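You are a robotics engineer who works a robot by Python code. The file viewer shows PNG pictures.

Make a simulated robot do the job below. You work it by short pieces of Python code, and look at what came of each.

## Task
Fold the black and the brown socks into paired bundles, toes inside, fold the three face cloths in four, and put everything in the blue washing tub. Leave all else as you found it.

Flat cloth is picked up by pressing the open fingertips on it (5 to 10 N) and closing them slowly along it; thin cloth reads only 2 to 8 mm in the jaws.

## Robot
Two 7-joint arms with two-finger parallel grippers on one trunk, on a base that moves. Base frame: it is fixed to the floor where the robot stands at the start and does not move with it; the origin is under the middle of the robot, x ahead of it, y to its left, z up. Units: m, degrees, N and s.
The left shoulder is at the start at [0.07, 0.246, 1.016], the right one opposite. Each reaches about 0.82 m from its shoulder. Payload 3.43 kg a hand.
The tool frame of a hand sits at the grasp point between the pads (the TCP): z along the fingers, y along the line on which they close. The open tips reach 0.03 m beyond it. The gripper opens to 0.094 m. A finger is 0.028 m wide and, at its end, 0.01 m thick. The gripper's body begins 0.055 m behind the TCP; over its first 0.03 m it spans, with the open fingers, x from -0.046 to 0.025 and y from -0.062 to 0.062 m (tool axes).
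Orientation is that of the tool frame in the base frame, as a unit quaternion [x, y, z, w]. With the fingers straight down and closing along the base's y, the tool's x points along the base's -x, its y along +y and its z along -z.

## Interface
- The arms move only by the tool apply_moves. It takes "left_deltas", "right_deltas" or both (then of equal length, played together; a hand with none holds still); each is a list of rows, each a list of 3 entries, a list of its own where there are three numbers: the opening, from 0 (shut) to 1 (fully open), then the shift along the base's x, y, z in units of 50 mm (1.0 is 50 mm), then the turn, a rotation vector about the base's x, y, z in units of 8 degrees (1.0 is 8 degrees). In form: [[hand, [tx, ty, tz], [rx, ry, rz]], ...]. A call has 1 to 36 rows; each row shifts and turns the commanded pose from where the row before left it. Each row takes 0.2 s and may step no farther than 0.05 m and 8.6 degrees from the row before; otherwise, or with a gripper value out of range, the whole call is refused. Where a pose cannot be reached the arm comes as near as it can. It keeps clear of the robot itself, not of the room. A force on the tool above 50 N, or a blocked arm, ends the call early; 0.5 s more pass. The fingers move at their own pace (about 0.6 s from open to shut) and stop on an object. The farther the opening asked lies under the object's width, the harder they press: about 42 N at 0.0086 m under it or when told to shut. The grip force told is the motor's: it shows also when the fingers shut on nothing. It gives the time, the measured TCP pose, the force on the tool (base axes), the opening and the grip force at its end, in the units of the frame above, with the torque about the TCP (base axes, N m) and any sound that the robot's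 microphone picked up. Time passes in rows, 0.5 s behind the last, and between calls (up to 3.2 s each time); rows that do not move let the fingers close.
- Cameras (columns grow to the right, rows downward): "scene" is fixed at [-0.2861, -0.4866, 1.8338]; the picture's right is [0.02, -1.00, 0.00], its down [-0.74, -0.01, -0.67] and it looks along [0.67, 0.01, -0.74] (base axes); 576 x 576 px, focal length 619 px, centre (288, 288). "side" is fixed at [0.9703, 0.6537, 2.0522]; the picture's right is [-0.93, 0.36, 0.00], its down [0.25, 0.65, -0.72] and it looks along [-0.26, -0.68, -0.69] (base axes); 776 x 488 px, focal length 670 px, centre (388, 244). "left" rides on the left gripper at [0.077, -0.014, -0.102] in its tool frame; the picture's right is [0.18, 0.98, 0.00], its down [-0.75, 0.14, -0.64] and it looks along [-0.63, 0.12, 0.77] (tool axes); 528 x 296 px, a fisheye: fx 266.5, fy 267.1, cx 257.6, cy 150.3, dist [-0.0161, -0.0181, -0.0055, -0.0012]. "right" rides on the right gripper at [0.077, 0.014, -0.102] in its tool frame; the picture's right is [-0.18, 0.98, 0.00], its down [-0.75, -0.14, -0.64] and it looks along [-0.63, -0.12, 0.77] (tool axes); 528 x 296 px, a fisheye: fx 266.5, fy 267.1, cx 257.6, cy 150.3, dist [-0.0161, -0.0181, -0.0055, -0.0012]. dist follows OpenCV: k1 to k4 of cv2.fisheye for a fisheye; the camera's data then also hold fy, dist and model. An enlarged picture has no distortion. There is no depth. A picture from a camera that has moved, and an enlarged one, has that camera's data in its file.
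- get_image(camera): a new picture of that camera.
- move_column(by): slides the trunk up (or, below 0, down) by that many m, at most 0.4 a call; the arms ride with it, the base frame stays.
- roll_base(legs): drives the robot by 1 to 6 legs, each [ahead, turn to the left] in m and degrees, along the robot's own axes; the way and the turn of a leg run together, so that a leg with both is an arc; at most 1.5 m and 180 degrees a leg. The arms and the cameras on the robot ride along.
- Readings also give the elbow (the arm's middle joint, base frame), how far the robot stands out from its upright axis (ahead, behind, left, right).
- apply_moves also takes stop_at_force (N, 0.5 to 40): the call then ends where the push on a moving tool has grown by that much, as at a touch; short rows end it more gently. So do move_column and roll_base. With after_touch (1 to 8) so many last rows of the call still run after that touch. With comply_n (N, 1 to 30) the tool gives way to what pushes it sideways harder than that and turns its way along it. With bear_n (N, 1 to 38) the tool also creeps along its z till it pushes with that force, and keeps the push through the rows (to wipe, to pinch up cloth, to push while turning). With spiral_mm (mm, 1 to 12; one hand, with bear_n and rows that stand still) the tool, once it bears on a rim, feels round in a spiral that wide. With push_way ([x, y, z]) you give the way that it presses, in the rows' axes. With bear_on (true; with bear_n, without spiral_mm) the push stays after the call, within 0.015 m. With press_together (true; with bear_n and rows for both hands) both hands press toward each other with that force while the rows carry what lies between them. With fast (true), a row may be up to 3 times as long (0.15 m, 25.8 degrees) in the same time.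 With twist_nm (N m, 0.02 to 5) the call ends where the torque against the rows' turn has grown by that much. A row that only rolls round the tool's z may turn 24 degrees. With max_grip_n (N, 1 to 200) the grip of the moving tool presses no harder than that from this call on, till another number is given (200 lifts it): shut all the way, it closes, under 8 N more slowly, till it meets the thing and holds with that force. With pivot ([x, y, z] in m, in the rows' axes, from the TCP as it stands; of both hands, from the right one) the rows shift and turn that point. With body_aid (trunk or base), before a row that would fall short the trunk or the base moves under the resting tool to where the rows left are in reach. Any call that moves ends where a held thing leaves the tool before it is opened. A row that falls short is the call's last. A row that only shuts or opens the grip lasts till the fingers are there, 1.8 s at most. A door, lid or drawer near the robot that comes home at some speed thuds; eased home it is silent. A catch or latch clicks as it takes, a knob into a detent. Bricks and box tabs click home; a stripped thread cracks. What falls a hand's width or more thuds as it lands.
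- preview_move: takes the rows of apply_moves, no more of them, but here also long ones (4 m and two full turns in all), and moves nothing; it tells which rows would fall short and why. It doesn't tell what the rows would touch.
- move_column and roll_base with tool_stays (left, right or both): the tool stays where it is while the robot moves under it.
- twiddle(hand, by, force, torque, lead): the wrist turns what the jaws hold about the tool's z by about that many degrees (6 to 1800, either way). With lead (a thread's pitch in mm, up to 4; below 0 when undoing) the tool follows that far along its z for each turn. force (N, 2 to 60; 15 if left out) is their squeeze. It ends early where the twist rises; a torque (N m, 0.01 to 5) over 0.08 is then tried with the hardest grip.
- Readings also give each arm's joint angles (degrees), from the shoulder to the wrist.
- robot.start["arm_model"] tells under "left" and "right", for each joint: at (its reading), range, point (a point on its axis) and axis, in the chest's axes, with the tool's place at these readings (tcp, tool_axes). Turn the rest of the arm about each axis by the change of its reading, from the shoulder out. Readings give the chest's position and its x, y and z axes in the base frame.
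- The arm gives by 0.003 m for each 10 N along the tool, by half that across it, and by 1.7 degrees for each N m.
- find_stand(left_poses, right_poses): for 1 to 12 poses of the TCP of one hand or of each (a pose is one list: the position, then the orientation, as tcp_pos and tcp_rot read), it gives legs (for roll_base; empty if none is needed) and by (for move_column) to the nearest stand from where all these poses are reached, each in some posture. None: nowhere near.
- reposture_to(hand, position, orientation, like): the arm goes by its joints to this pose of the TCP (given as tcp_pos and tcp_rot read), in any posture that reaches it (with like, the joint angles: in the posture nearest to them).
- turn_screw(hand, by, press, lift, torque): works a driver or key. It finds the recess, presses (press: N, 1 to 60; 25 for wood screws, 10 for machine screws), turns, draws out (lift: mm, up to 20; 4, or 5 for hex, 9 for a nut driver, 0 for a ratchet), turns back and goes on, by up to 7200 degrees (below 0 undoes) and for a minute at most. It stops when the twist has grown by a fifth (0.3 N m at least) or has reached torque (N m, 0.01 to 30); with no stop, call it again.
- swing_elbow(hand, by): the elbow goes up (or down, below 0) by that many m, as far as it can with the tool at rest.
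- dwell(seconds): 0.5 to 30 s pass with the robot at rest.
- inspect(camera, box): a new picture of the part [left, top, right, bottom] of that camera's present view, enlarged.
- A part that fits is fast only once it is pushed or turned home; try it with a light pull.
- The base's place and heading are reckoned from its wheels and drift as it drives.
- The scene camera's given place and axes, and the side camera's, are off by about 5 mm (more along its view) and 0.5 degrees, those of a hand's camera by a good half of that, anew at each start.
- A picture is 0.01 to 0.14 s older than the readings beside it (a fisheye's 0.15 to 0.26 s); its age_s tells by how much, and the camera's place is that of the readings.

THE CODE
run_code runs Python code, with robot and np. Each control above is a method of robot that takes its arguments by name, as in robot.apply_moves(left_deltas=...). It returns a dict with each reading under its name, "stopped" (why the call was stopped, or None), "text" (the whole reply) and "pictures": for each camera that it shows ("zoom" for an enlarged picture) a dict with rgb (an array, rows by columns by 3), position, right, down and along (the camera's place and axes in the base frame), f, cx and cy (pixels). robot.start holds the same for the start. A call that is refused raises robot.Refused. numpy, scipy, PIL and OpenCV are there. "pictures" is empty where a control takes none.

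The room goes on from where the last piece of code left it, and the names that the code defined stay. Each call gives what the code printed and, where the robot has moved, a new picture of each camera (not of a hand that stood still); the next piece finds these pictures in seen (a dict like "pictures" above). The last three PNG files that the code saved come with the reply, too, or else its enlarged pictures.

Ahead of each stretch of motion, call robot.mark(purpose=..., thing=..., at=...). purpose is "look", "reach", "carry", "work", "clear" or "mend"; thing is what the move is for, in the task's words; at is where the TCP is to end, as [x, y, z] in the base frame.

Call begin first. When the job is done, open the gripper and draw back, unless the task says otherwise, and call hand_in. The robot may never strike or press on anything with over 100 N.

Request:
begin()

```text
The code runs in /workdir/runs/start0.
clock: 0.0
left_tcp_pos: [0.5759, -0.0164, 0.9705]
left_tcp_rot: [0.0, 1.0, 0.0, 0.0]
left_force: [0.0, 0.0, 0.0]
left_moment: [0.0, 0.0, 0.0]
left_width: 0.0941
left_grip_force: 0.1
left_joint angles: [130.0, -10.5, 38.5, 51.7, 7.3, -98.6, 67.0]
left_elbow: [0.3, 0.175, 1.179]
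right_tcp_pos: [0.3072, -0.3685, 0.9914]
right_tcp_rot: [-0.001, 1.0, 0.0, 0.001]
right_force: [0.0, 0.0, 0.0]
right_moment: [0.0, 0.0, 0.0]
right_width: 0.0941
right_grip_force: 0.0
right_joint angles: [82.2, 98.2, 130.8, 131.4, -4.7, -149.4, 99.8]
right_elbow: [0.054, -0.536, 1.038]
trunk travel left (down, up): [-0.596, 0.244]
robot x, y, heading: [-0.0005, -0.0003, 0.1]
stands out: [0.63, 0.27, 0.31, 0.61]
chest position: [0.0001, -0.0002, 1.0161]
chest axes: [[1.0, 0.0, -0.0001], [0.0, 1.0, 0.0002], [0.0001, -0.0002, 1.0]]
at 0 s; pictures: scene, right, left, side
```

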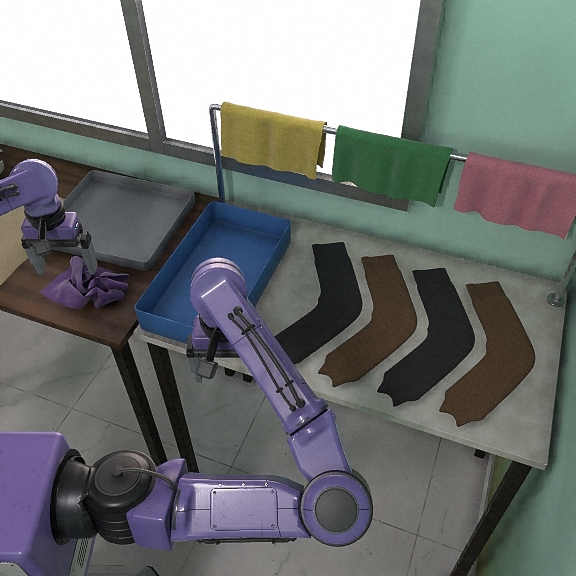

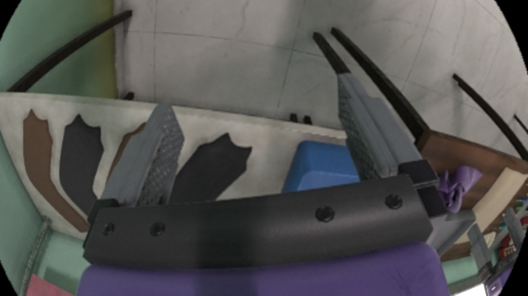

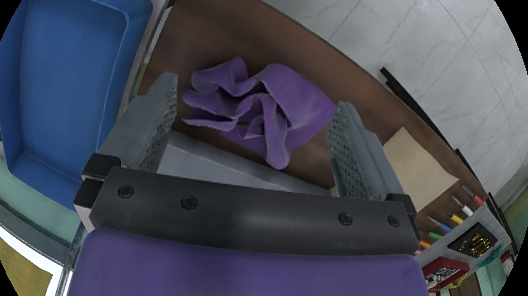

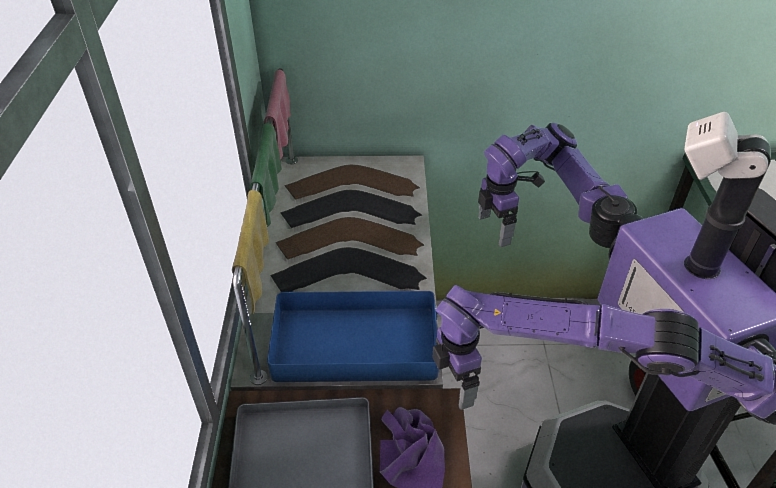

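```python
import json
from PIL import Image
print(robot.start.keys())
print(robot.start['arm_model'])
for k,v in robot.start['pictures'].items():
    print(k,{a:(b if a!='rgb' else b.shape) for a,b in v.items()})
r=robot.inspect(camera='scene',box=[260,200,576,460]); Image.fromarray(r['pictures']['zoom']['rgb']).save('a.png')
print({a:(b if a!='rgb' else b.shape) for a,b in r['pictures']['zoom'].items()})
r=robot.inspect(camera='scene',box=[190,70,576,270]); Image.fromarray(r['pictures']['zoom']['rgb']).save('b.png')
r=robot.inspect(camera='side',box=[210,50,480,400]); Image.fromarray(r['pictures']['zoom']['rgb']).save('c.png')
```

```text
dict_keys(['stopped', 'text', 'clock', 'left_tcp_pos', 'left_tcp_rot', 'left_force', 'left_moment', 'left_width', 'left_grip_force', 'left_joint angles', 'left_elbow', 'right_tcp_pos', 'right_tcp_rot', 'right_force', 'right_moment', 'right_width', 'right_grip_force', 'right_joint angles', 'right_elbow', 'trunk travel left (down, up)', 'robot x, y, heading', 'stands out', 'chest position', 'chest axes', 'pictures', 'arm_model'])
{'left': {'at': [130.01, -10.53, 38.45, 51.72, 7.34, -98.65, 66.99], 'range': [[-66.0, 170.0], [-23.0, 147.0], [-147.0, 147.0], [2.0, 144.0], [-164.0, 164.0], [-164.0, 164.0], [-172.0, 172.0]], 'point': [[0.0699, 0.1773, 0.0], [0.0699, 0.2465, 0.0], [0.1353, 0.2306, 0.0549], [0.3003, 0.1755, 0.1631], [0.3951, 0.119, 0.1756], [0.5755, -0.016, 0.1445], [0.5756, -0.016, 0.0895]], 'axis': [[0.0, -1.0, 0.0002], [-0.643, 0.0002, 0.7659], [-0.753, 0.1827, -0.6322], [0.5095, 0.7699, -0.3844], [-0.7934, 0.5932, 0.1365], [-0.7976, -0.3385, 0.4994], [-0.0011, 0.0002, 1.0]], 'slides': [False, False, False, False, False, False, False], 'tcp': [0.5757, -0.016, -0.0455], 'tool_axes': [[-1.0, 0.0, -0.0011], [0.0, 1.0, -0.0002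], [0.0011, -0.0002, -1.0]]}, 'right': {'at': [82.17, 98.18, 130.81, 131.43, -4.7, -149.36, 99.82], 'range': [[-66.0, 170.0], [-23.0, 147.0], [-147.0, 147.0], [2.0, 144.0], [-164.0, 164.0], [-164.0, 164.0], [-172.0, 172.0]], 'point': [[0.0699, -0.1769, 0.0001], [0.0699, -0.2461, 0.0001], [0.0576, -0.332, 0.0018], [0.0537, -0.5359, 0.022], [0.1436, -0.4985, 0.0755], [0.3065, -0.3679, 0.1656], [0.3067, -0.368, 0.1106]], 'axis': [[0.0, -1.0, 0.0002], [-0.1362, -0.0002, -0.9907], [-0.141, -0.9898, 0.0196], [-0.5378, 0.0932, 0.8379], [0.7165, 0.5743, 0.396], [0.854, 0.1491, -0.4985], [0.0022, -0.001, -1.0]], 'slides': [False, False, False, False, False, False, False], 'tcp': [0.307, -0.3681, -0.0244], 'tool_axes': [[-1.0, -0.0023, -0.0022], [-0.0023, 1.0, -0.001], [0.0022, -0.001, -1.0]]}}
scene {'position': array([-0.2861, -0.4866,  1.8338]), 'right': array([ 0.016 , -0.9999,  0.    ]), 'down': array([-0.742 , -0.0119, -0.6702]), 'along': array([ 0.6702,  0.0107, -0.7421]), 'f': 619.4, 'cx': 288.0, 'cy': 288.0, 'age_s': 0.025, 'rgb': (576, 576, 3)}
right {'position': array([ 0.2301, -0.3551,  1.0919]), 'right': array([ 1.808e-01,  9.835e-01, -1.000e-04]), 'down': array([ 0.7516, -0.1381,  0.6449]), 'along': array([ 0.6344, -0.1167, -0.7642]), 'f': 266.5, 'cx': 257.6, 'cy': 150.3, 'fy': 267.1, 'dist': array([-0.0161, -0.0181, -0.0055, -0.0012]), 'model': 'fisheye', 'age_s': 0.233, 'rgb': (296, 528, 3)}
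left {'position': array([ 0.4985, -0.0312,  1.072 ]), 'right': array([-1.850e-01,  9.827e-01, -5.000e-04]), 'down': array([0.7518, 0.1419, 0.6439]), 'along': array([ 0.6328,  0.1188, -0.7651]), 'f': 266.5, 'cx': 257.6, 'cy': 150.3, 'fy': 267.1, 'dist': array([-0.0161, -0.0181, -0.0055, -0.0012]), 'model': 'fisheye', 'age_s': 0.217, 'rgb': (296, 528, 3)}
side {'position': array([0.9703, 0.6537, 2.0522]), 'right': array([-0.9343,  0.3565,  0.    ]), 'down': array([ 0.2462,  0.6453, -0.7232]), 'along': array([-0.2578, -0.6757, -0.6906]), 'f': 670.4, 'cx': 388.0, 'cy': 244.0, 'age_s': 0.021, 'rgb': (488, 776, 3)}
{'position': array([-0.2861, -0.4866,  1.8338]), 'right': array([ 0.016 , -0.9999,  0.    ]), 'down': array([-0.742 , -0.0119, -0.6702]), 'along': array([ 0.6702,  0.0107, -0.7421]), 'f': 1129.0, 'cx': 51.0, 'cy': 211.4, 'age_s': 0.025, 'rgb': (576, 576, 3)}
at 0 s; pictures: a.png, b.png, c.png
```

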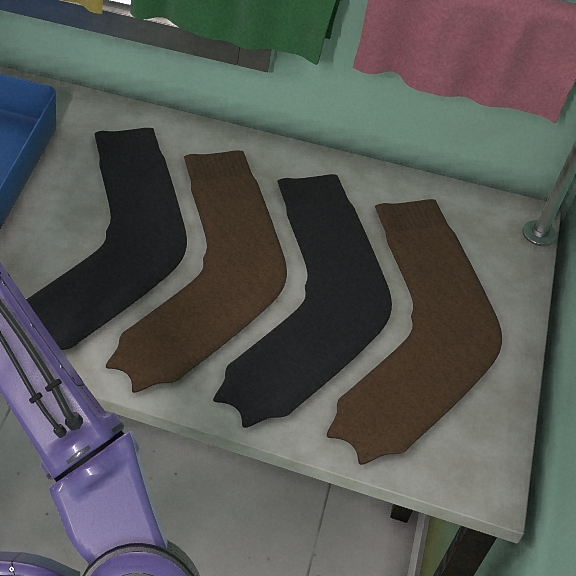

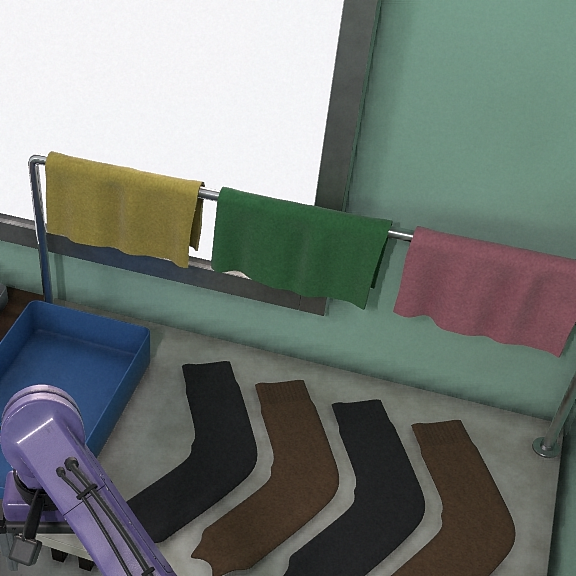

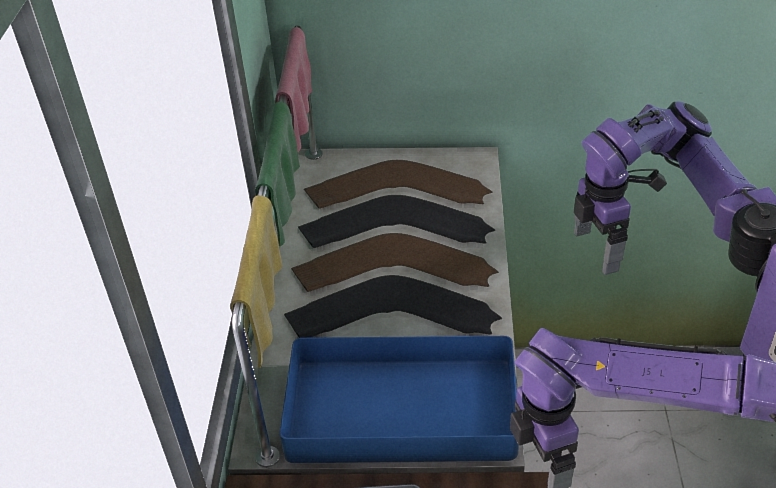

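```python
import cv2
def ray(c,u,v):
    if c.get('model')=='fisheye':
        K=np.array([[c['f'],0,c['cx']],[0,c['fy'],c['cy']],[0,0,1.]])
        xd=(u-c['cx'])/c['f']; yd=(v-c['cy'])/c['fy']; td=np.hypot(xd,yd)
        k=c['dist']; t=td
        for _ in range(30):
            g=t*(1+k[0]*t**2+k[1]*t**4+k[2]*t**6+k[3]*t**8)-td
            dg=1+3*k[0]*t**2+5*k[1]*t**4+7*k[2]*t**6+9*k[3]*t**8
            t-=g/dg
        s=np.sin(t)/max(td,1e-9)
        d=c['right']*xd*s+c['down']*yd*s+c['along']*np.cos(t)
    else:
        d=c['right']*(u-c['cx'])/c['f']+c['down']*(v-c['cy'])/c['f']+c['along']
    return np.array(c['position']),d/np.linalg.norm(d)
def proj(c,p):
    q=np.array(p)-c['position']; x,y,z=q@c['right'],q@c['down'],q@c['along']
    if c.get('model')=='fisheye':
        r=np.hypot(x,y); t=np.arctan2(r,z); k=c['dist']
        td=t*(1+k[0]*t**2+k[1]*t**4+k[2]*t**6+k[3]*t**8)
        return np.array([c['cx']+c['f']*td*x/max(r,1e-9),c['cy']+c['fy']*td*y/max(r,1e-9)])
    return np.array([c['cx']+c['f']*x/z,c['cy']+c['f']*y/z])
def onz(c,u,v,z):
    o,d=ray(c,u,v); return o+d*(z-o[2])/d[2]
def tri(*obs):
    A=np.zeros((3,3));b=np.zeros(3);R=[]
    for c,u,v in obs:
        o,d=ray(c,u,v);M=np.eye(3)-np.outer(d,d);A+=M;b+=M@o;R.append((o,M))
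    p=np.linalg.solve(A,b)
    return p,[round(float(np.linalg.norm(M@(p-o))),4) for o,M in R]
def zoom(cam,box,name=None,up=1):
    z=robot.inspect(camera=cam,box=box)['pictures']['zoom']
    if name:
        im=Image.fromarray(z['rgb'])
        if up!=1: im=im.resize((int(im.width*up),int(im.height*up)),Image.LANCZOS)
        im.save(name)
    return z
np.set_printoptions(precision=4,suppress=True)
Z1=zoom('side',[255,145,445,300],'a.png')
Z2=zoom('side',[220,250,460,400],'b.png')
Z3=zoom('scene',[120,185,310,375],'c.png')
```

```text
at 0 s; pictures: a.png, b.png, c.png
```

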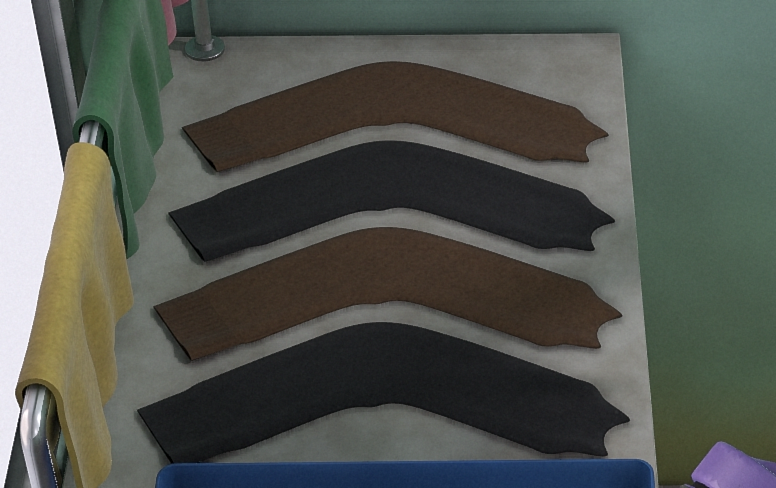

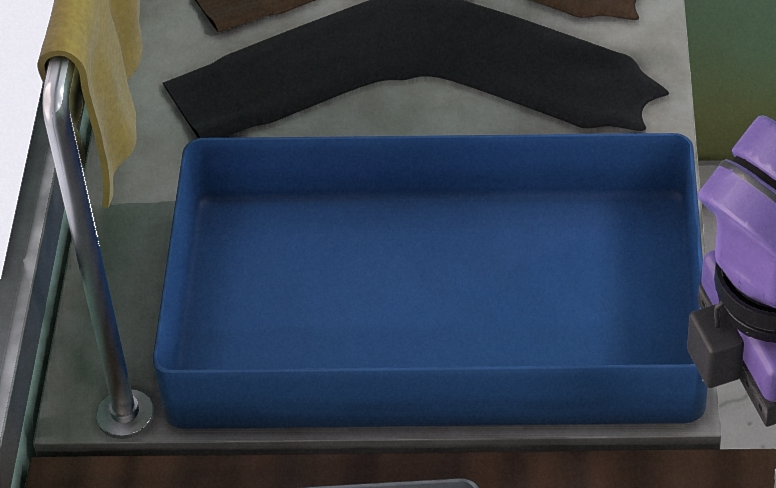

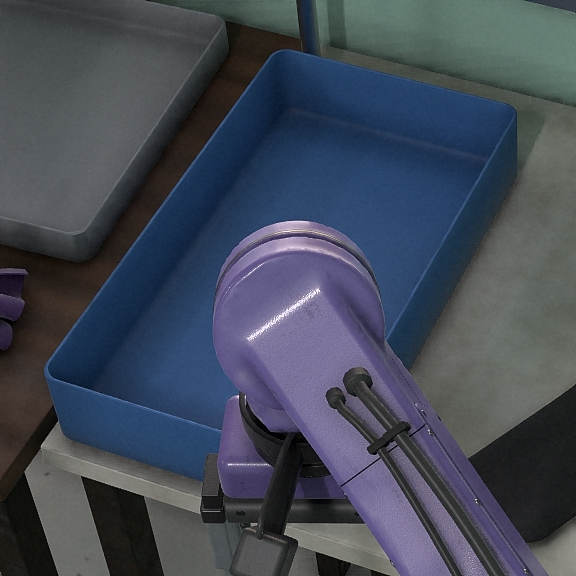

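```python
S0=robot.start['pictures']['scene']; D0=robot.start['pictures']['side']
ZA=zoom('scene',[260,200,576,460])
P={}
P['tablecorner']=tri((ZA,523,534),(Z1,620,33))
P['railfootR']=tri((ZA,540,233),(Z1,204,48))
P['brown2_toe_a']=tri((ZA,361,464),(Z1,608,134))
P['brown2_toe_b']=tri((ZA,327,435),(Z1,588,161))
P['black2_toe_a']=tri((ZA,244,427),(Z1,614,220))
P['black2_toe_b']=tri((ZA,213,399),(Z1,593,251))
P['brown1_toe_a']=tri((ZA,134,392),(Z1,622,315))
P['brown1_toe_b']=tri((ZA,106,366),(Z1,600,348))
P['brown2_cuffR']=tri((ZA,435,199),(Z1,182,127))
P['brown2_cuffL']=tri((ZA,375,205),(Z1,216,170))
P['black2_cuffR']=tri((ZA,336,174),(Z1,168,213))
P['black2_cuffL']=tri((ZA,278,180),(Z1,204,260))
P['brown1_cuffR']=tri((ZA,243,151),(Z1,153,307))
P['brown1_cuffL']=tri((ZA,184,156),(Z1,191,360))
P['black1_cuffR']=tri((ZA,153,128),(Z1,138,410))
P['tub_farR']=tri((Z3,515,108),(Z2,187,141))
P['tub_farL']=tri((Z3,280,51),(Z2,158,366))
P['tub_nearL']=tri((Z3,47,374),(Z2,703,363))
for k,v in P.items(): print(k,v)
Z4=zoom('scene',[200,85,345,205],'a.png')
Z5=zoom('scene',[325,105,470,225],'b.png')
Z6=zoom('side',[215,55,315,320],'c.png')
```

```text
tablecorner (array([ 0.2393, -0.9497,  0.7713]), [0.0048, 0.0048])
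railfootR (array([ 0.6424, -1.0769,  0.7712]), [0.0046, 0.0046])
brown2_toe_a (array([ 0.3153, -0.8001,  0.773 ]), [0.0042, 0.0042])
brown2_toe_b (array([ 0.3492, -0.7691,  0.7734]), [0.0044, 0.0044])
black2_toe_a (array([ 0.3588, -0.6819,  0.7725]), [0.0037, 0.0037])
black2_toe_b (array([ 0.3933, -0.6508,  0.7721]), [0.0045, 0.0045])
brown1_toe_a (array([ 0.4016, -0.5644,  0.7715]), [0.0043, 0.0043])
brown1_toe_b (array([ 0.4355, -0.5338,  0.7712]), [0.0046, 0.0046])
brown2_cuffR (array([ 0.696 , -0.9576,  0.7734]), [0.0046, 0.0046])
brown2_cuffL (array([ 0.6828, -0.879 ,  0.7759]), [0.0039, 0.0039])
black2_cuffR (array([ 0.7398, -0.839 ,  0.7725]), [0.004, 0.004])
black2_cuffL (array([ 0.7259, -0.7617,  0.7747]), [0.0039, 0.0039])
brown1_cuffR (array([ 0.7831, -0.7227,  0.7701]), [0.0038, 0.0038])
brown1_cuffL (array([ 0.7692, -0.643 ,  0.7733]), [0.0038, 0.0038])
black1_cuffR (array([ 0.8255, -0.6047,  0.7699]), [0.004, 0.004])
tub_farR (array([ 0.8303, -0.4718,  0.8367]), [0.0022, 0.0022])
tub_farL (array([ 0.8998, -0.2781,  0.8343]), [0.0023, 0.0023])
tub_nearL (array([ 0.5502, -0.1485,  0.8342]), [0.004, 0.004])
at 0 s; pictures: a.png, b.png, c.png
```

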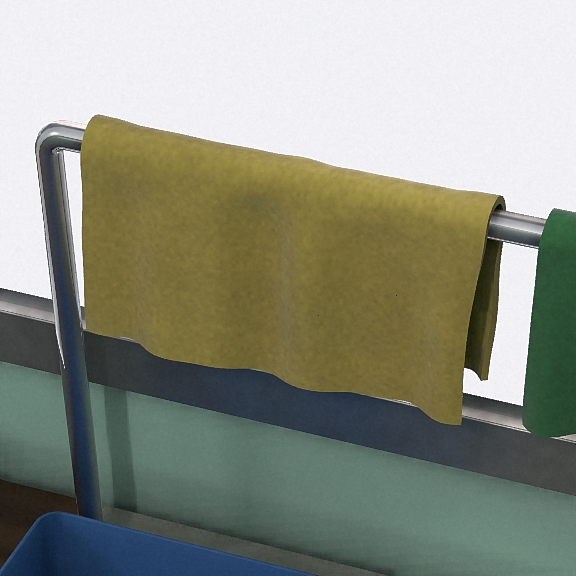

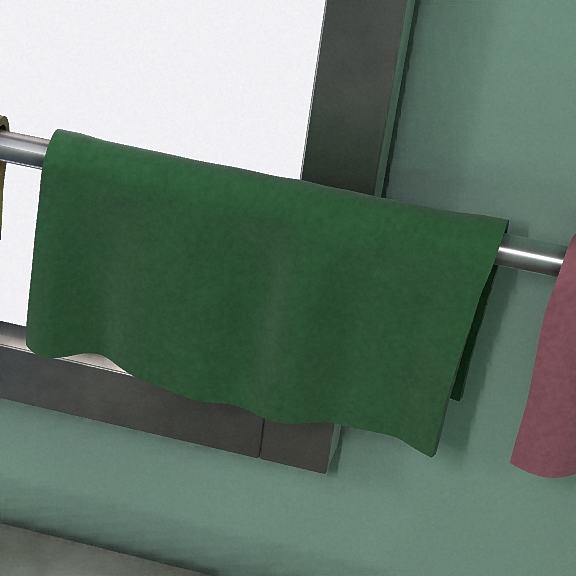

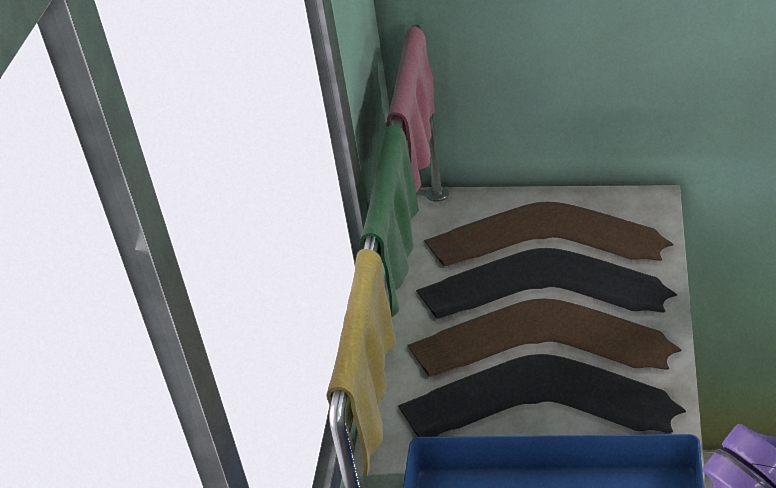

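```python
TH=np.radians(-20.2)
U=np.array([np.cos(TH),np.sin(TH),0]);V=np.array([-np.sin(TH),np.cos(TH),0]);W=np.array([0,0,1.])
RT=np.stack([U,V,W],1)
def T(p): return RT.T@np.array(p)
def B(p): return RT@np.array(p)
for k,v in P.items(): print(k,T(v[0]))
def projN(c,Pw):
    q=Pw-c['position']; x,y,z=q@c['right'],q@c['down'],q@c['along']
    if c.get('model')=='fisheye':
        r=np.hypot(x,y); t=np.arctan2(r,z); k=c['dist']
        td=t*(1+k[0]*t**2+k[1]*t**4+k[2]*t**6+k[3]*t**8)
        return c['cx']+c['f']*td*x/np.maximum(r,1e-9),c['cy']+c['fy']*td*y/np.maximum(r,1e-9)
    return c['cx']+c['f']*x/z,c['cy']+c['f']*y/z
def topview(c,name,z=0.772,u=(0.5,1.1),v=(-0.9,0.15),res=1000,grid=0.05,gain=1.0):
    us=np.arange(u[1],u[0],-1/res); vs=np.arange(v[1],v[0],-1/res)
    VV,UU=np.meshgrid(vs,us)
    Pw=UU[...,None]*U+VV[...,None]*V+z*W
    mx,my=projN(c,Pw)
    im=cv2.remap(c['rgb'],mx.astype(np.float32),my.astype(np.float32),cv2.INTER_CUBIC)
    if gain!=1: im=(255*(im/255.)**(1/gain)).astype(np.uint8)
    raw=im.copy()
    if grid:
        ov=im.copy()
        for a in np.arange(np.ceil(u[0]/grid)*grid,u[1],grid):
            y=int(round((u[1]-a)*res)); cv2.line(ov,(0,y),(im.shape[1],y),(255,255,0),1)
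        for a in np.arange(np.ceil(v[0]/grid)*grid,v[1],grid):
            x=int(round((v[1]-a)*res)); cv2.line(ov,(x,0),(x,im.shape[0]),(255,255,0),1)
        im=cv2.addWeighted(ov,0.3,im,0.7,0)
        for a in np.arange(np.ceil(u[0]/grid)*grid,u[1],grid):
            y=int(round((u[1]-a)*res)); cv2.putText(im,'%.2f'%a,(2,y-2),cv2.FONT_HERSHEY_SIMPLEX,0.4,(255,255,255),1)
        for a in np.arange(np.ceil(v[0]/grid)*grid,v[1],grid):
            x=int(round((v[1]-a)*res)); cv2.putText(im,'%.2f'%a,(x+1,12),cv2.FONT_HERSHEY_SIMPLEX,0.4,(255,255,255),1)
    if name: Image.fromarray(im).save(name)
    return raw
topview(S0,'a.png'); topview(D0,'b.png')
Z7=zoom('side',[222,170,292,320],'c.png')
```

```text
tablecorner [ 0.5525 -0.8087  0.7713]
railfootR [ 0.9747 -0.7889  0.7712]
brown2_toe_a [ 0.5722 -0.642   0.773 ]
brown2_toe_b [ 0.5933 -0.6013  0.7734]
black2_toe_a [ 0.5722 -0.5161  0.7725]
black2_toe_b [ 0.5939 -0.4749  0.7721]
brown1_toe_a [ 0.5718 -0.391   0.7715]
brown1_toe_b [ 0.5931 -0.3506  0.7712]
brown2_cuffR [ 0.9838 -0.6584  0.7734]
brown2_cuffL [ 0.9443 -0.5891  0.7759]
black2_cuffR [ 0.984  -0.5319  0.7725]
black2_cuffL [ 0.9443 -0.4642  0.7747]
brown1_cuffR [ 0.9845 -0.4078  0.7701]
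brown1_cuffL [ 0.9439 -0.3379  0.7733]
black1_cuffR [ 0.9835 -0.2825  0.7699]
tub_farR [ 0.9422 -0.1561  0.8367]
tub_farL [0.9405 0.0497 0.8343]
tub_nearL [0.5676 0.0507 0.8342]
at 0 s; pictures: a.png, b.png, c.png
```

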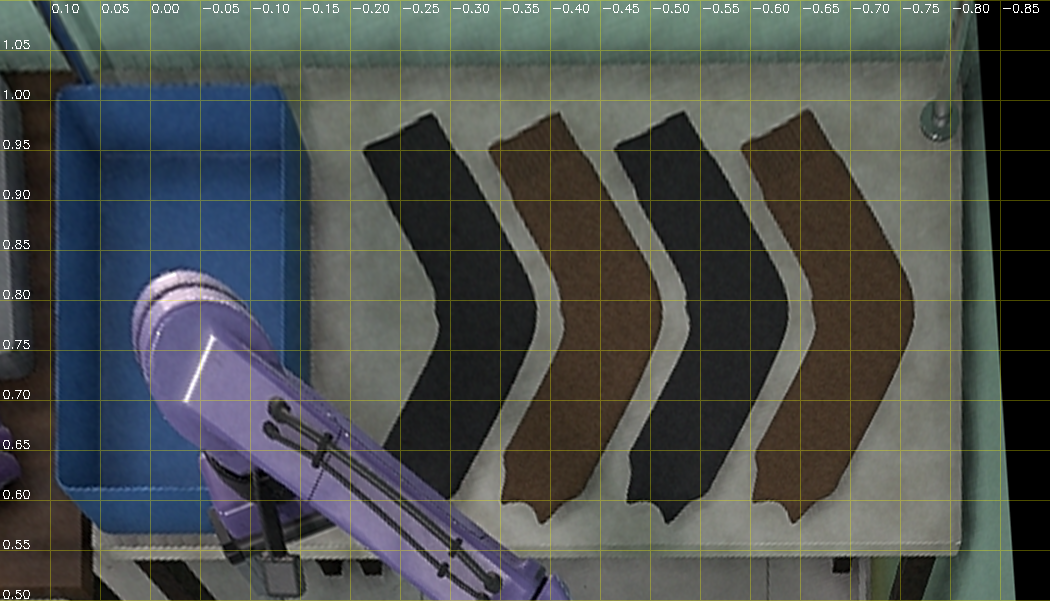

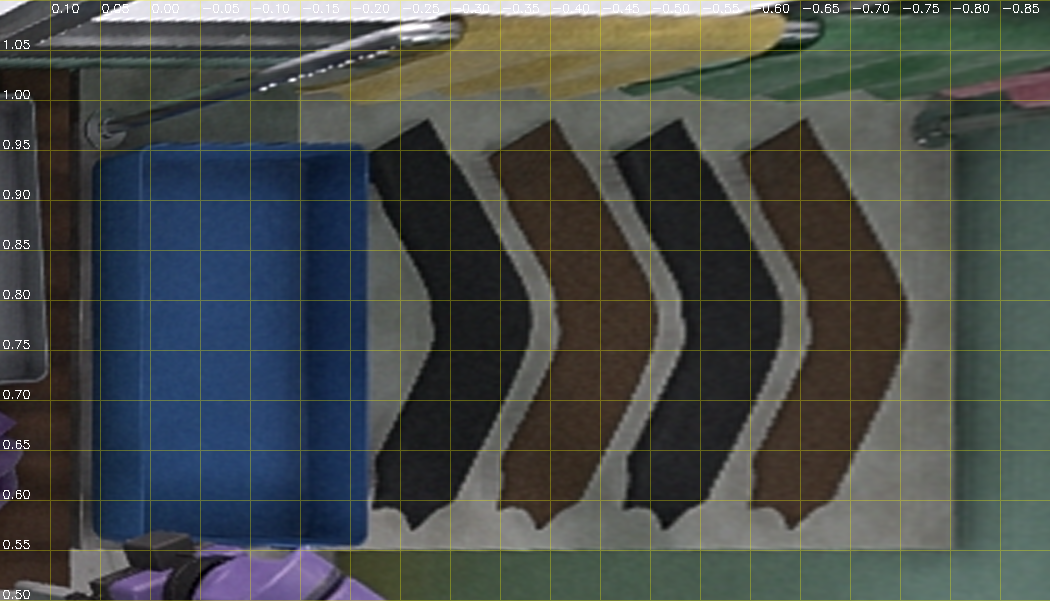

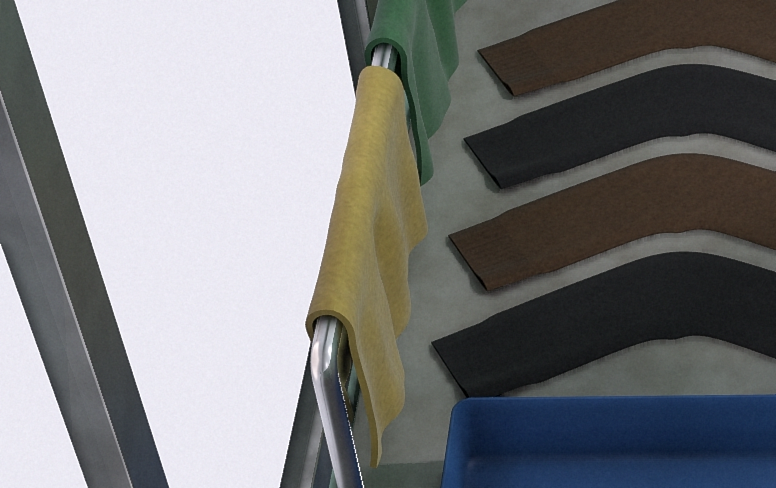

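```python
def frontview(c,name,u0=0.96,v=(-0.9,0.15),z=(0.75,1.25),res=1000,grid=0.05):
    zs=np.arange(z[1],z[0],-1/res); vs=np.arange(v[1],v[0],-1/res)
    VV,ZZ=np.meshgrid(vs,zs)
    Pw=u0*U+VV[...,None]*V+ZZ[...,None]*W
    mx,my=projN(c,Pw)
    im=cv2.remap(c['rgb'],mx.astype(np.float32),my.astype(np.float32),cv2.INTER_CUBIC)
    ov=im.copy()
    for a in np.arange(np.ceil(z[0]/grid)*grid,z[1],grid):
        y=int(round((z[1]-a)*res)); cv2.line(ov,(0,y),(im.shape[1],y),(255,0,0),1)
    for a in np.arange(np.ceil(v[0]/grid)*grid,v[1],grid):
        x=int(round((v[1]-a)*res)); cv2.line(ov,(x,0),(x,im.shape[0]),(255,0,0),1)
    im=cv2.addWeighted(ov,0.3,im,0.7,0)
    for a in np.arange(np.ceil(z[0]/grid)*grid,z[1],grid):
        y=int(round((z[1]-a)*res)); cv2.putText(im,'%.2f'%a,(2,y-2),cv2.FONT_HERSHEY_SIMPLEX,0.4,(255,0,0),1)
    for a in np.arange(np.ceil(v[0]/grid)*grid,v[1],grid):
        x=int(round((v[1]-a)*res)); cv2.putText(im,'%.2f'%a,(x+1,12),cv2.FONT_HERSHEY_SIMPLEX,0.4,(255,0,0),1)
    Image.fromarray(im).save(name)
frontview(S0,'a.png',u0=0.975)
for n,o in {'rail bend':((Z4,52,138),(Z7,324,345)),'yel BL':((Z4,85,331),(Z7,377,467)),'yel BR':((Z4,461,424),(Z7,427,232)),'grn BL':((Z5,28,347),(Z7,423,184)),'yel TL':((Z4,95,116),(Z7,326,310)),'yel TR':((Z4,499,196),(Z7,378,67)),'grn TL':((Z5,58,130),(Z7,384,39))}.items():
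    p,e=tri(*o); print(n,T(p),e)
Z8=zoom('scene',[440,130,576,266],'b.png')
Z9=zoom('side',[245,60,305,170],'c.png')
```

```text
rail bend [0.9697 0.0326 1.0906] [0.0028, 0.0028]
yel BL [0.9589 0.0212 0.9679] [0.0014, 0.0014]
yel BR [ 0.9568 -0.2109  0.9625] [0.0054, 0.0054]
grn BL [ 0.9608 -0.2492  0.9718] [0.0021, 0.0021]
yel TL [0.9731 0.0102 1.103 ] [0.0019, 0.0019]
yel TR [ 0.9727 -0.2229  1.1056] [0.0033, 0.0033]
grn TL [ 0.9725 -0.2539  1.1052] [0.003, 0.003]
at 0 s; pictures: a.png, b.png, c.png
```

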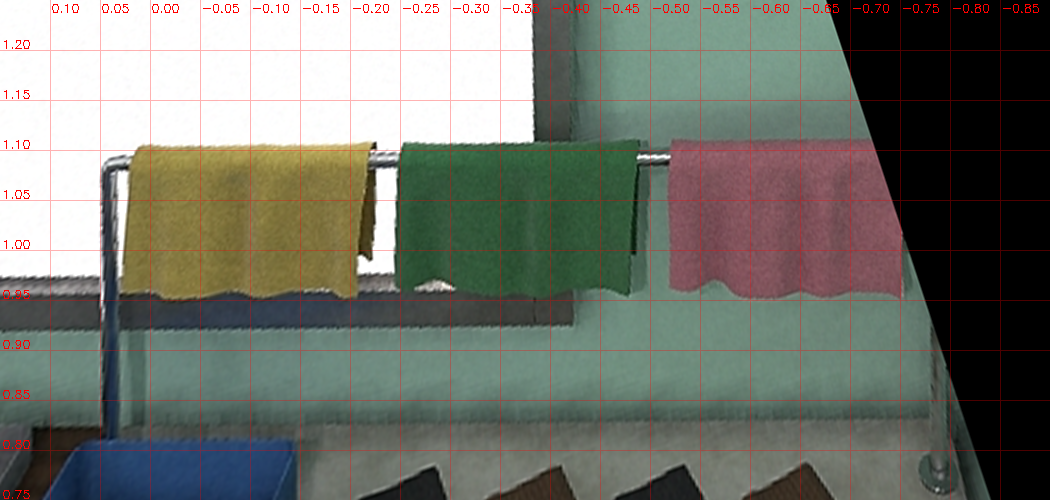

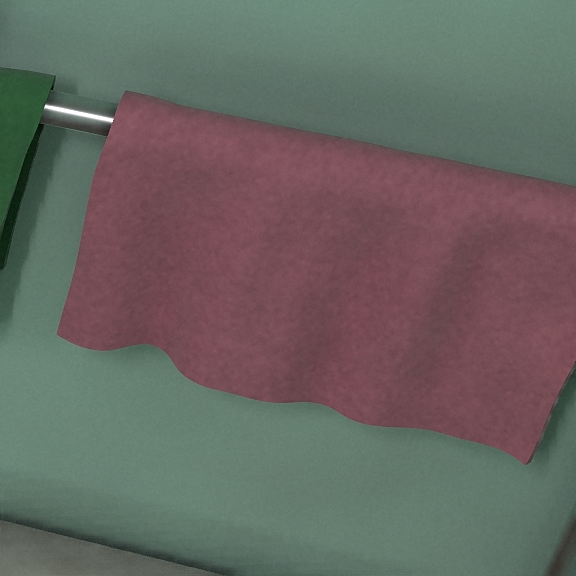

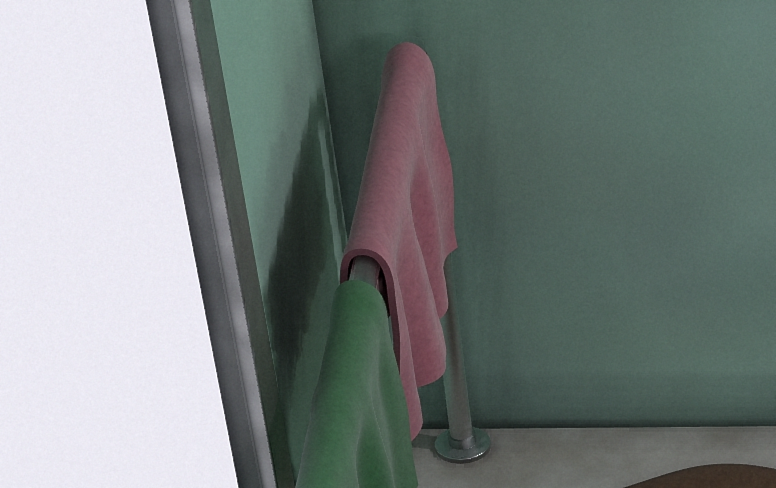

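```python
Za=zoom('side',[460,110,590,255],'a.png')
Zb=zoom('side',[500,130,776,488],'b.png')
Zc=zoom('scene',[0,150,140,300],'c.png')
print(robot.start['text'])
r=robot.preview_move(right_deltas=[[1,[2,0,0],[0,0,0]]])
print(r)
```

```text
clock: 0.0
left_tcp_pos: [0.5759, -0.0164, 0.9705]
left_tcp_rot: [0.0, 1.0, 0.0, 0.0]
left_force: [0.0, 0.0, 0.0]
left_moment: [0.0, 0.0, 0.0]
left_width: 0.0941
left_grip_force: 0.1
left_joint angles: [130.0, -10.5, 38.5, 51.7, 7.3, -98.6, 67.0]
left_elbow: [0.3, 0.175, 1.179]
right_tcp_pos: [0.3072, -0.3685, 0.9914]
right_tcp_rot: [-0.001, 1.0, 0.0, 0.001]
right_force: [0.0, 0.0, 0.0]
right_moment: [0.0, 0.0, 0.0]
right_width: 0.0941
right_grip_force: 0.0
right_joint angles: [82.2, 98.2, 130.8, 131.4, -4.7, -149.4, 99.8]
right_elbow: [0.054, -0.536, 1.038]
trunk travel left (down, up): [-0.596, 0.244]
robot x, y, heading: [-0.0005, -0.0003, 0.1]
stands out: [0.63, 0.27, 0.31, 0.61]
chest position: [0.0001, -0.0002, 1.0161]
chest axes: [[1.0, 0.0, -0.0001], [0.0, 1.0, 0.0002], [0.0001, -0.0002, 1.0]]
{'stopped': None, 'text': 'every row is in reach', 'every row is in reach': '', 'pictures': {}}
at 0 s; pictures: scene, side, a.png, b.png, c.png
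```

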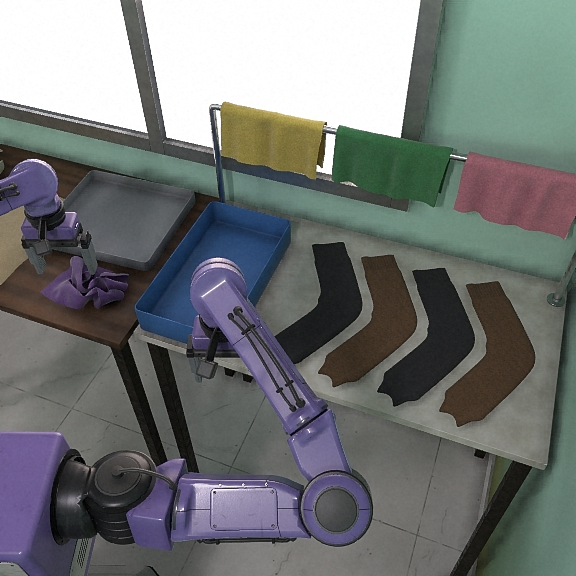

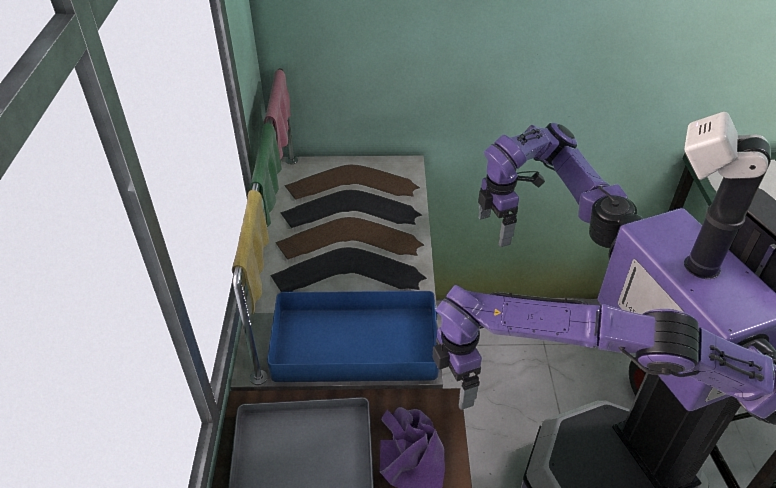

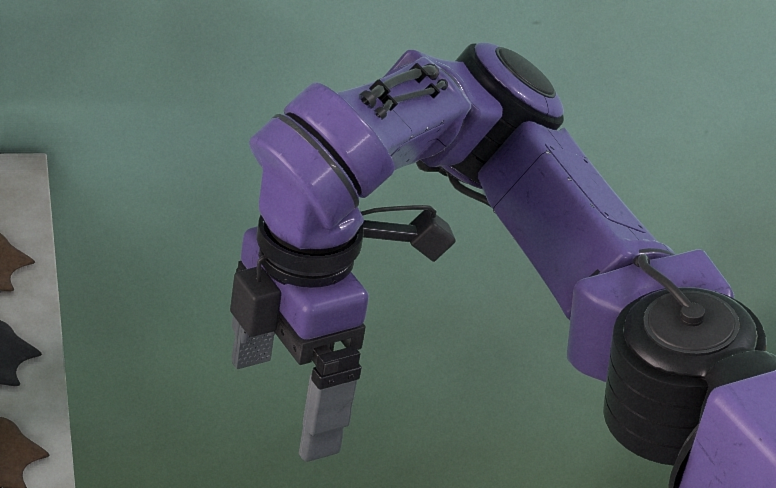

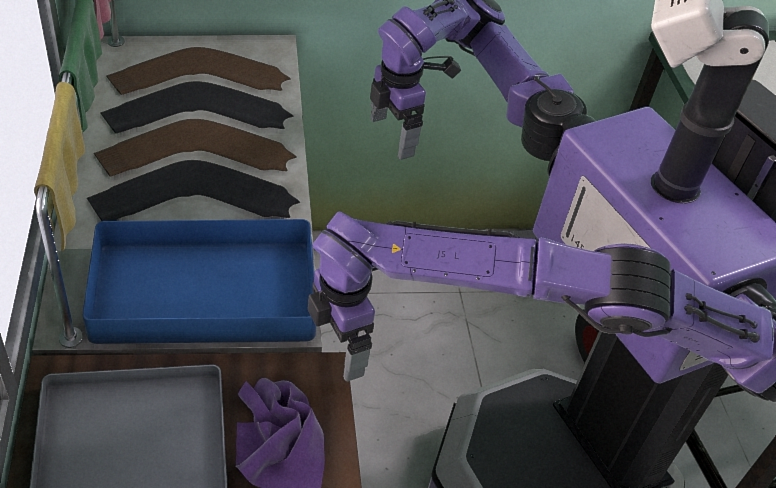

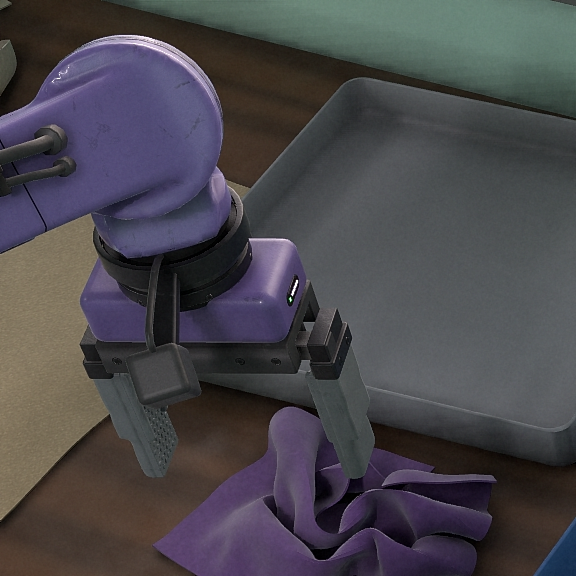

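```python
from scipy.spatial.transform import Rotation as Rot, Slerp
AM=robot.start['arm_model']
def rodr(a,t):
    K=np.array([[0,-a[2],a[1]],[a[2],0,-a[0]],[-a[1],a[0],0]]); return np.eye(3)+np.sin(t)*K+(1-np.cos(t))*K@K
AMn={h:dict(at=np.array(AM[h]['at']),rng=np.array(AM[h]['range']),pt=np.array(AM[h]['point']),ax=np.array([np.array(a)/np.linalg.norm(a) for a in AM[h]['axis']]),tcp=np.array(AM[h]['tcp']),R=Rot.from_matrix(np.array(AM[h]['tool_axes']).T).as_matrix()) for h in ('left','right')}
def fk(h,q):
    m=AMn[h];R=np.eye(3);t=np.zeros(3);pts=[];axs=[]
    for i in range(7):
        p=R@m['pt'][i]+t;a=R@m['ax'][i];pts.append(p);axs.append(a)
        Ri=rodr(a,np.radians(q[i]-m['at'][i]));R=Ri@R;t=Ri@(t-p)+p
    return R@m['tcp']+t,R@m['R'],np.array(pts),np.array(axs)
def ik(h,p,R,q0,it=60):
    q=np.array(q0,float);m=AMn[h]
    for _ in range(it):
        pp,RR,pts,axs=fk(h,q)
        e=np.r_[p-pp,0.3*Rot.from_matrix(R@RR.T).as_rotvec()]
        if np.linalg.norm(e)<2e-4: break
        J=np.vstack([np.cross(axs,pp-pts).T,0.3*axs.T])
        dq=J.T@np.linalg.solve(J@J.T+1e-4*np.eye(6),e)
        dq=np.degrees(dq); s=np.abs(dq).max()
        if s>15: dq*=15/s
        q=np.clip(q+dq,m['rng'][:,0]+1,m['rng'][:,1]-1)
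    return q,np.linalg.norm(e)
for h in ('left','right'):
    p,R,pts,axs=fk(h,AMn[h]['at']); print(h,np.linalg.norm(pts[3]-pts[1]),np.linalg.norm(pts[5]-pts[3]),np.linalg.norm(p-pts[5]))
    print(fk(h,[0,0,0,0,0,0,0])[2],fk(h,[0,0,0,0,0,0,0])[3])
# base outline and wall foot
for z in (0.2,0.3):
    print(z,[onz(Zb,u,v,z)[:2] for u,v in [(455,403),(433,478),(540,370),(480,393)]])
print('wall foot',[T(onz(Zb,u,v,0))[:2] for u,v in [(330,229),(520,228)]], [T(onz(S0,u,v,0))[:2] for u,v in [(497,460),(481,550)]])
print('legs',[T(onz(S0,u,v,0.72))[:2] for u,v in [(158,350),(120,350),(522,468)]])
print('black table',[T(onz(D0,u,v,0.75))[:2] for u,v in [(685,155),(735,245),(700,130)]])
```

```text
left 0.2910786319879905 0.33578750721252276 0.19000010526312874
[[ 0.0699  0.1773  0.    ]
 [ 0.0699  0.2465 -0.    ]
 [ 0.0699  0.2464 -0.0869]
 [ 0.0403  0.2464 -0.2896]
 [ 0.07    0.2464 -0.3966]
 [ 0.0699  0.2463 -0.6241]
 [ 0.0699  0.2463 -0.6791]] [[ 0.     -1.      0.0002]
 [ 1.      0.      0.0001]
 [-0.0001  0.0003  1.    ]
 [-0.      1.     -0.0002]
 [-0.0001  0.0002  1.    ]
 [-0.     -0.8658  0.5004]
 [-0.0002  0.0002  1.    ]]
right 0.29107746391639466 0.3357868371452342 0.19000076315636208
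[[ 0.0699 -0.1769  0.0001]
 [ 0.0699 -0.2461  0.0001]
 [ 0.0699 -0.2462 -0.0867]
 [ 0.0402 -0.2462 -0.2895]
 [ 0.0698 -0.2463 -0.3965]
 [ 0.0698 -0.2463 -0.6239]
 [ 0.0698 -0.2464 -0.6789]] [[ 0.     -1.      0.0002]
 [-1.     -0.     -0.    ]
 [ 0.0001 -0.0002 -1.    ]
 [ 0.      1.     -0.0003]
 [ 0.     -0.0003 -1.    ]
 [-0.     -0.8661 -0.4999]
 [ 0.     -0.0004 -1.    ]]
0.2 [array([ 0.127 , -0.2232]), array([ 0.2635, -0.0813]), array([-0.1048, -0.2286]), array([ 0.0598, -0.2255])]
0.3 [array([ 0.1725, -0.1759]), array([ 0.3017, -0.0416]), array([-0.0468, -0.181 ]), array([ 0.109, -0.178])]
wall foot [array([ 0.4145, -0.8778]), array([-0.1562, -0.875 ])] [array([ 0.9952, -0.847 ]), array([ 0.6947, -0.8457])]
legs [array([0.5607, 0.0096]), array([0.5303, 0.0883]), array([ 0.5655, -0.7798])]
black table [array([-0.3066, -0.8244]), array([-0.3057, -0.3993]), array([-0.4057, -0.9671])]
at 0 s; pictures: none, as the robot has not moved
```

```python
zoom('side',[640,90,776,330],'a.png')
im=topview(D0,None,u=(0.54,1.02),v=(-0.78,-0.18),res=1500,grid=0)
topview(S0,'b.png',u=(0.54,1.02),v=(-0.78,-0.18),res=1600,grid=0.02,gain=1.5)
topview(D0,'c.png',u=(0.54,1.02),v=(-0.78,-0.18),res=1600,grid=0.02,gain=1.5)
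```

```text
at 0 s; pictures: a.png, b.png, c.png
```

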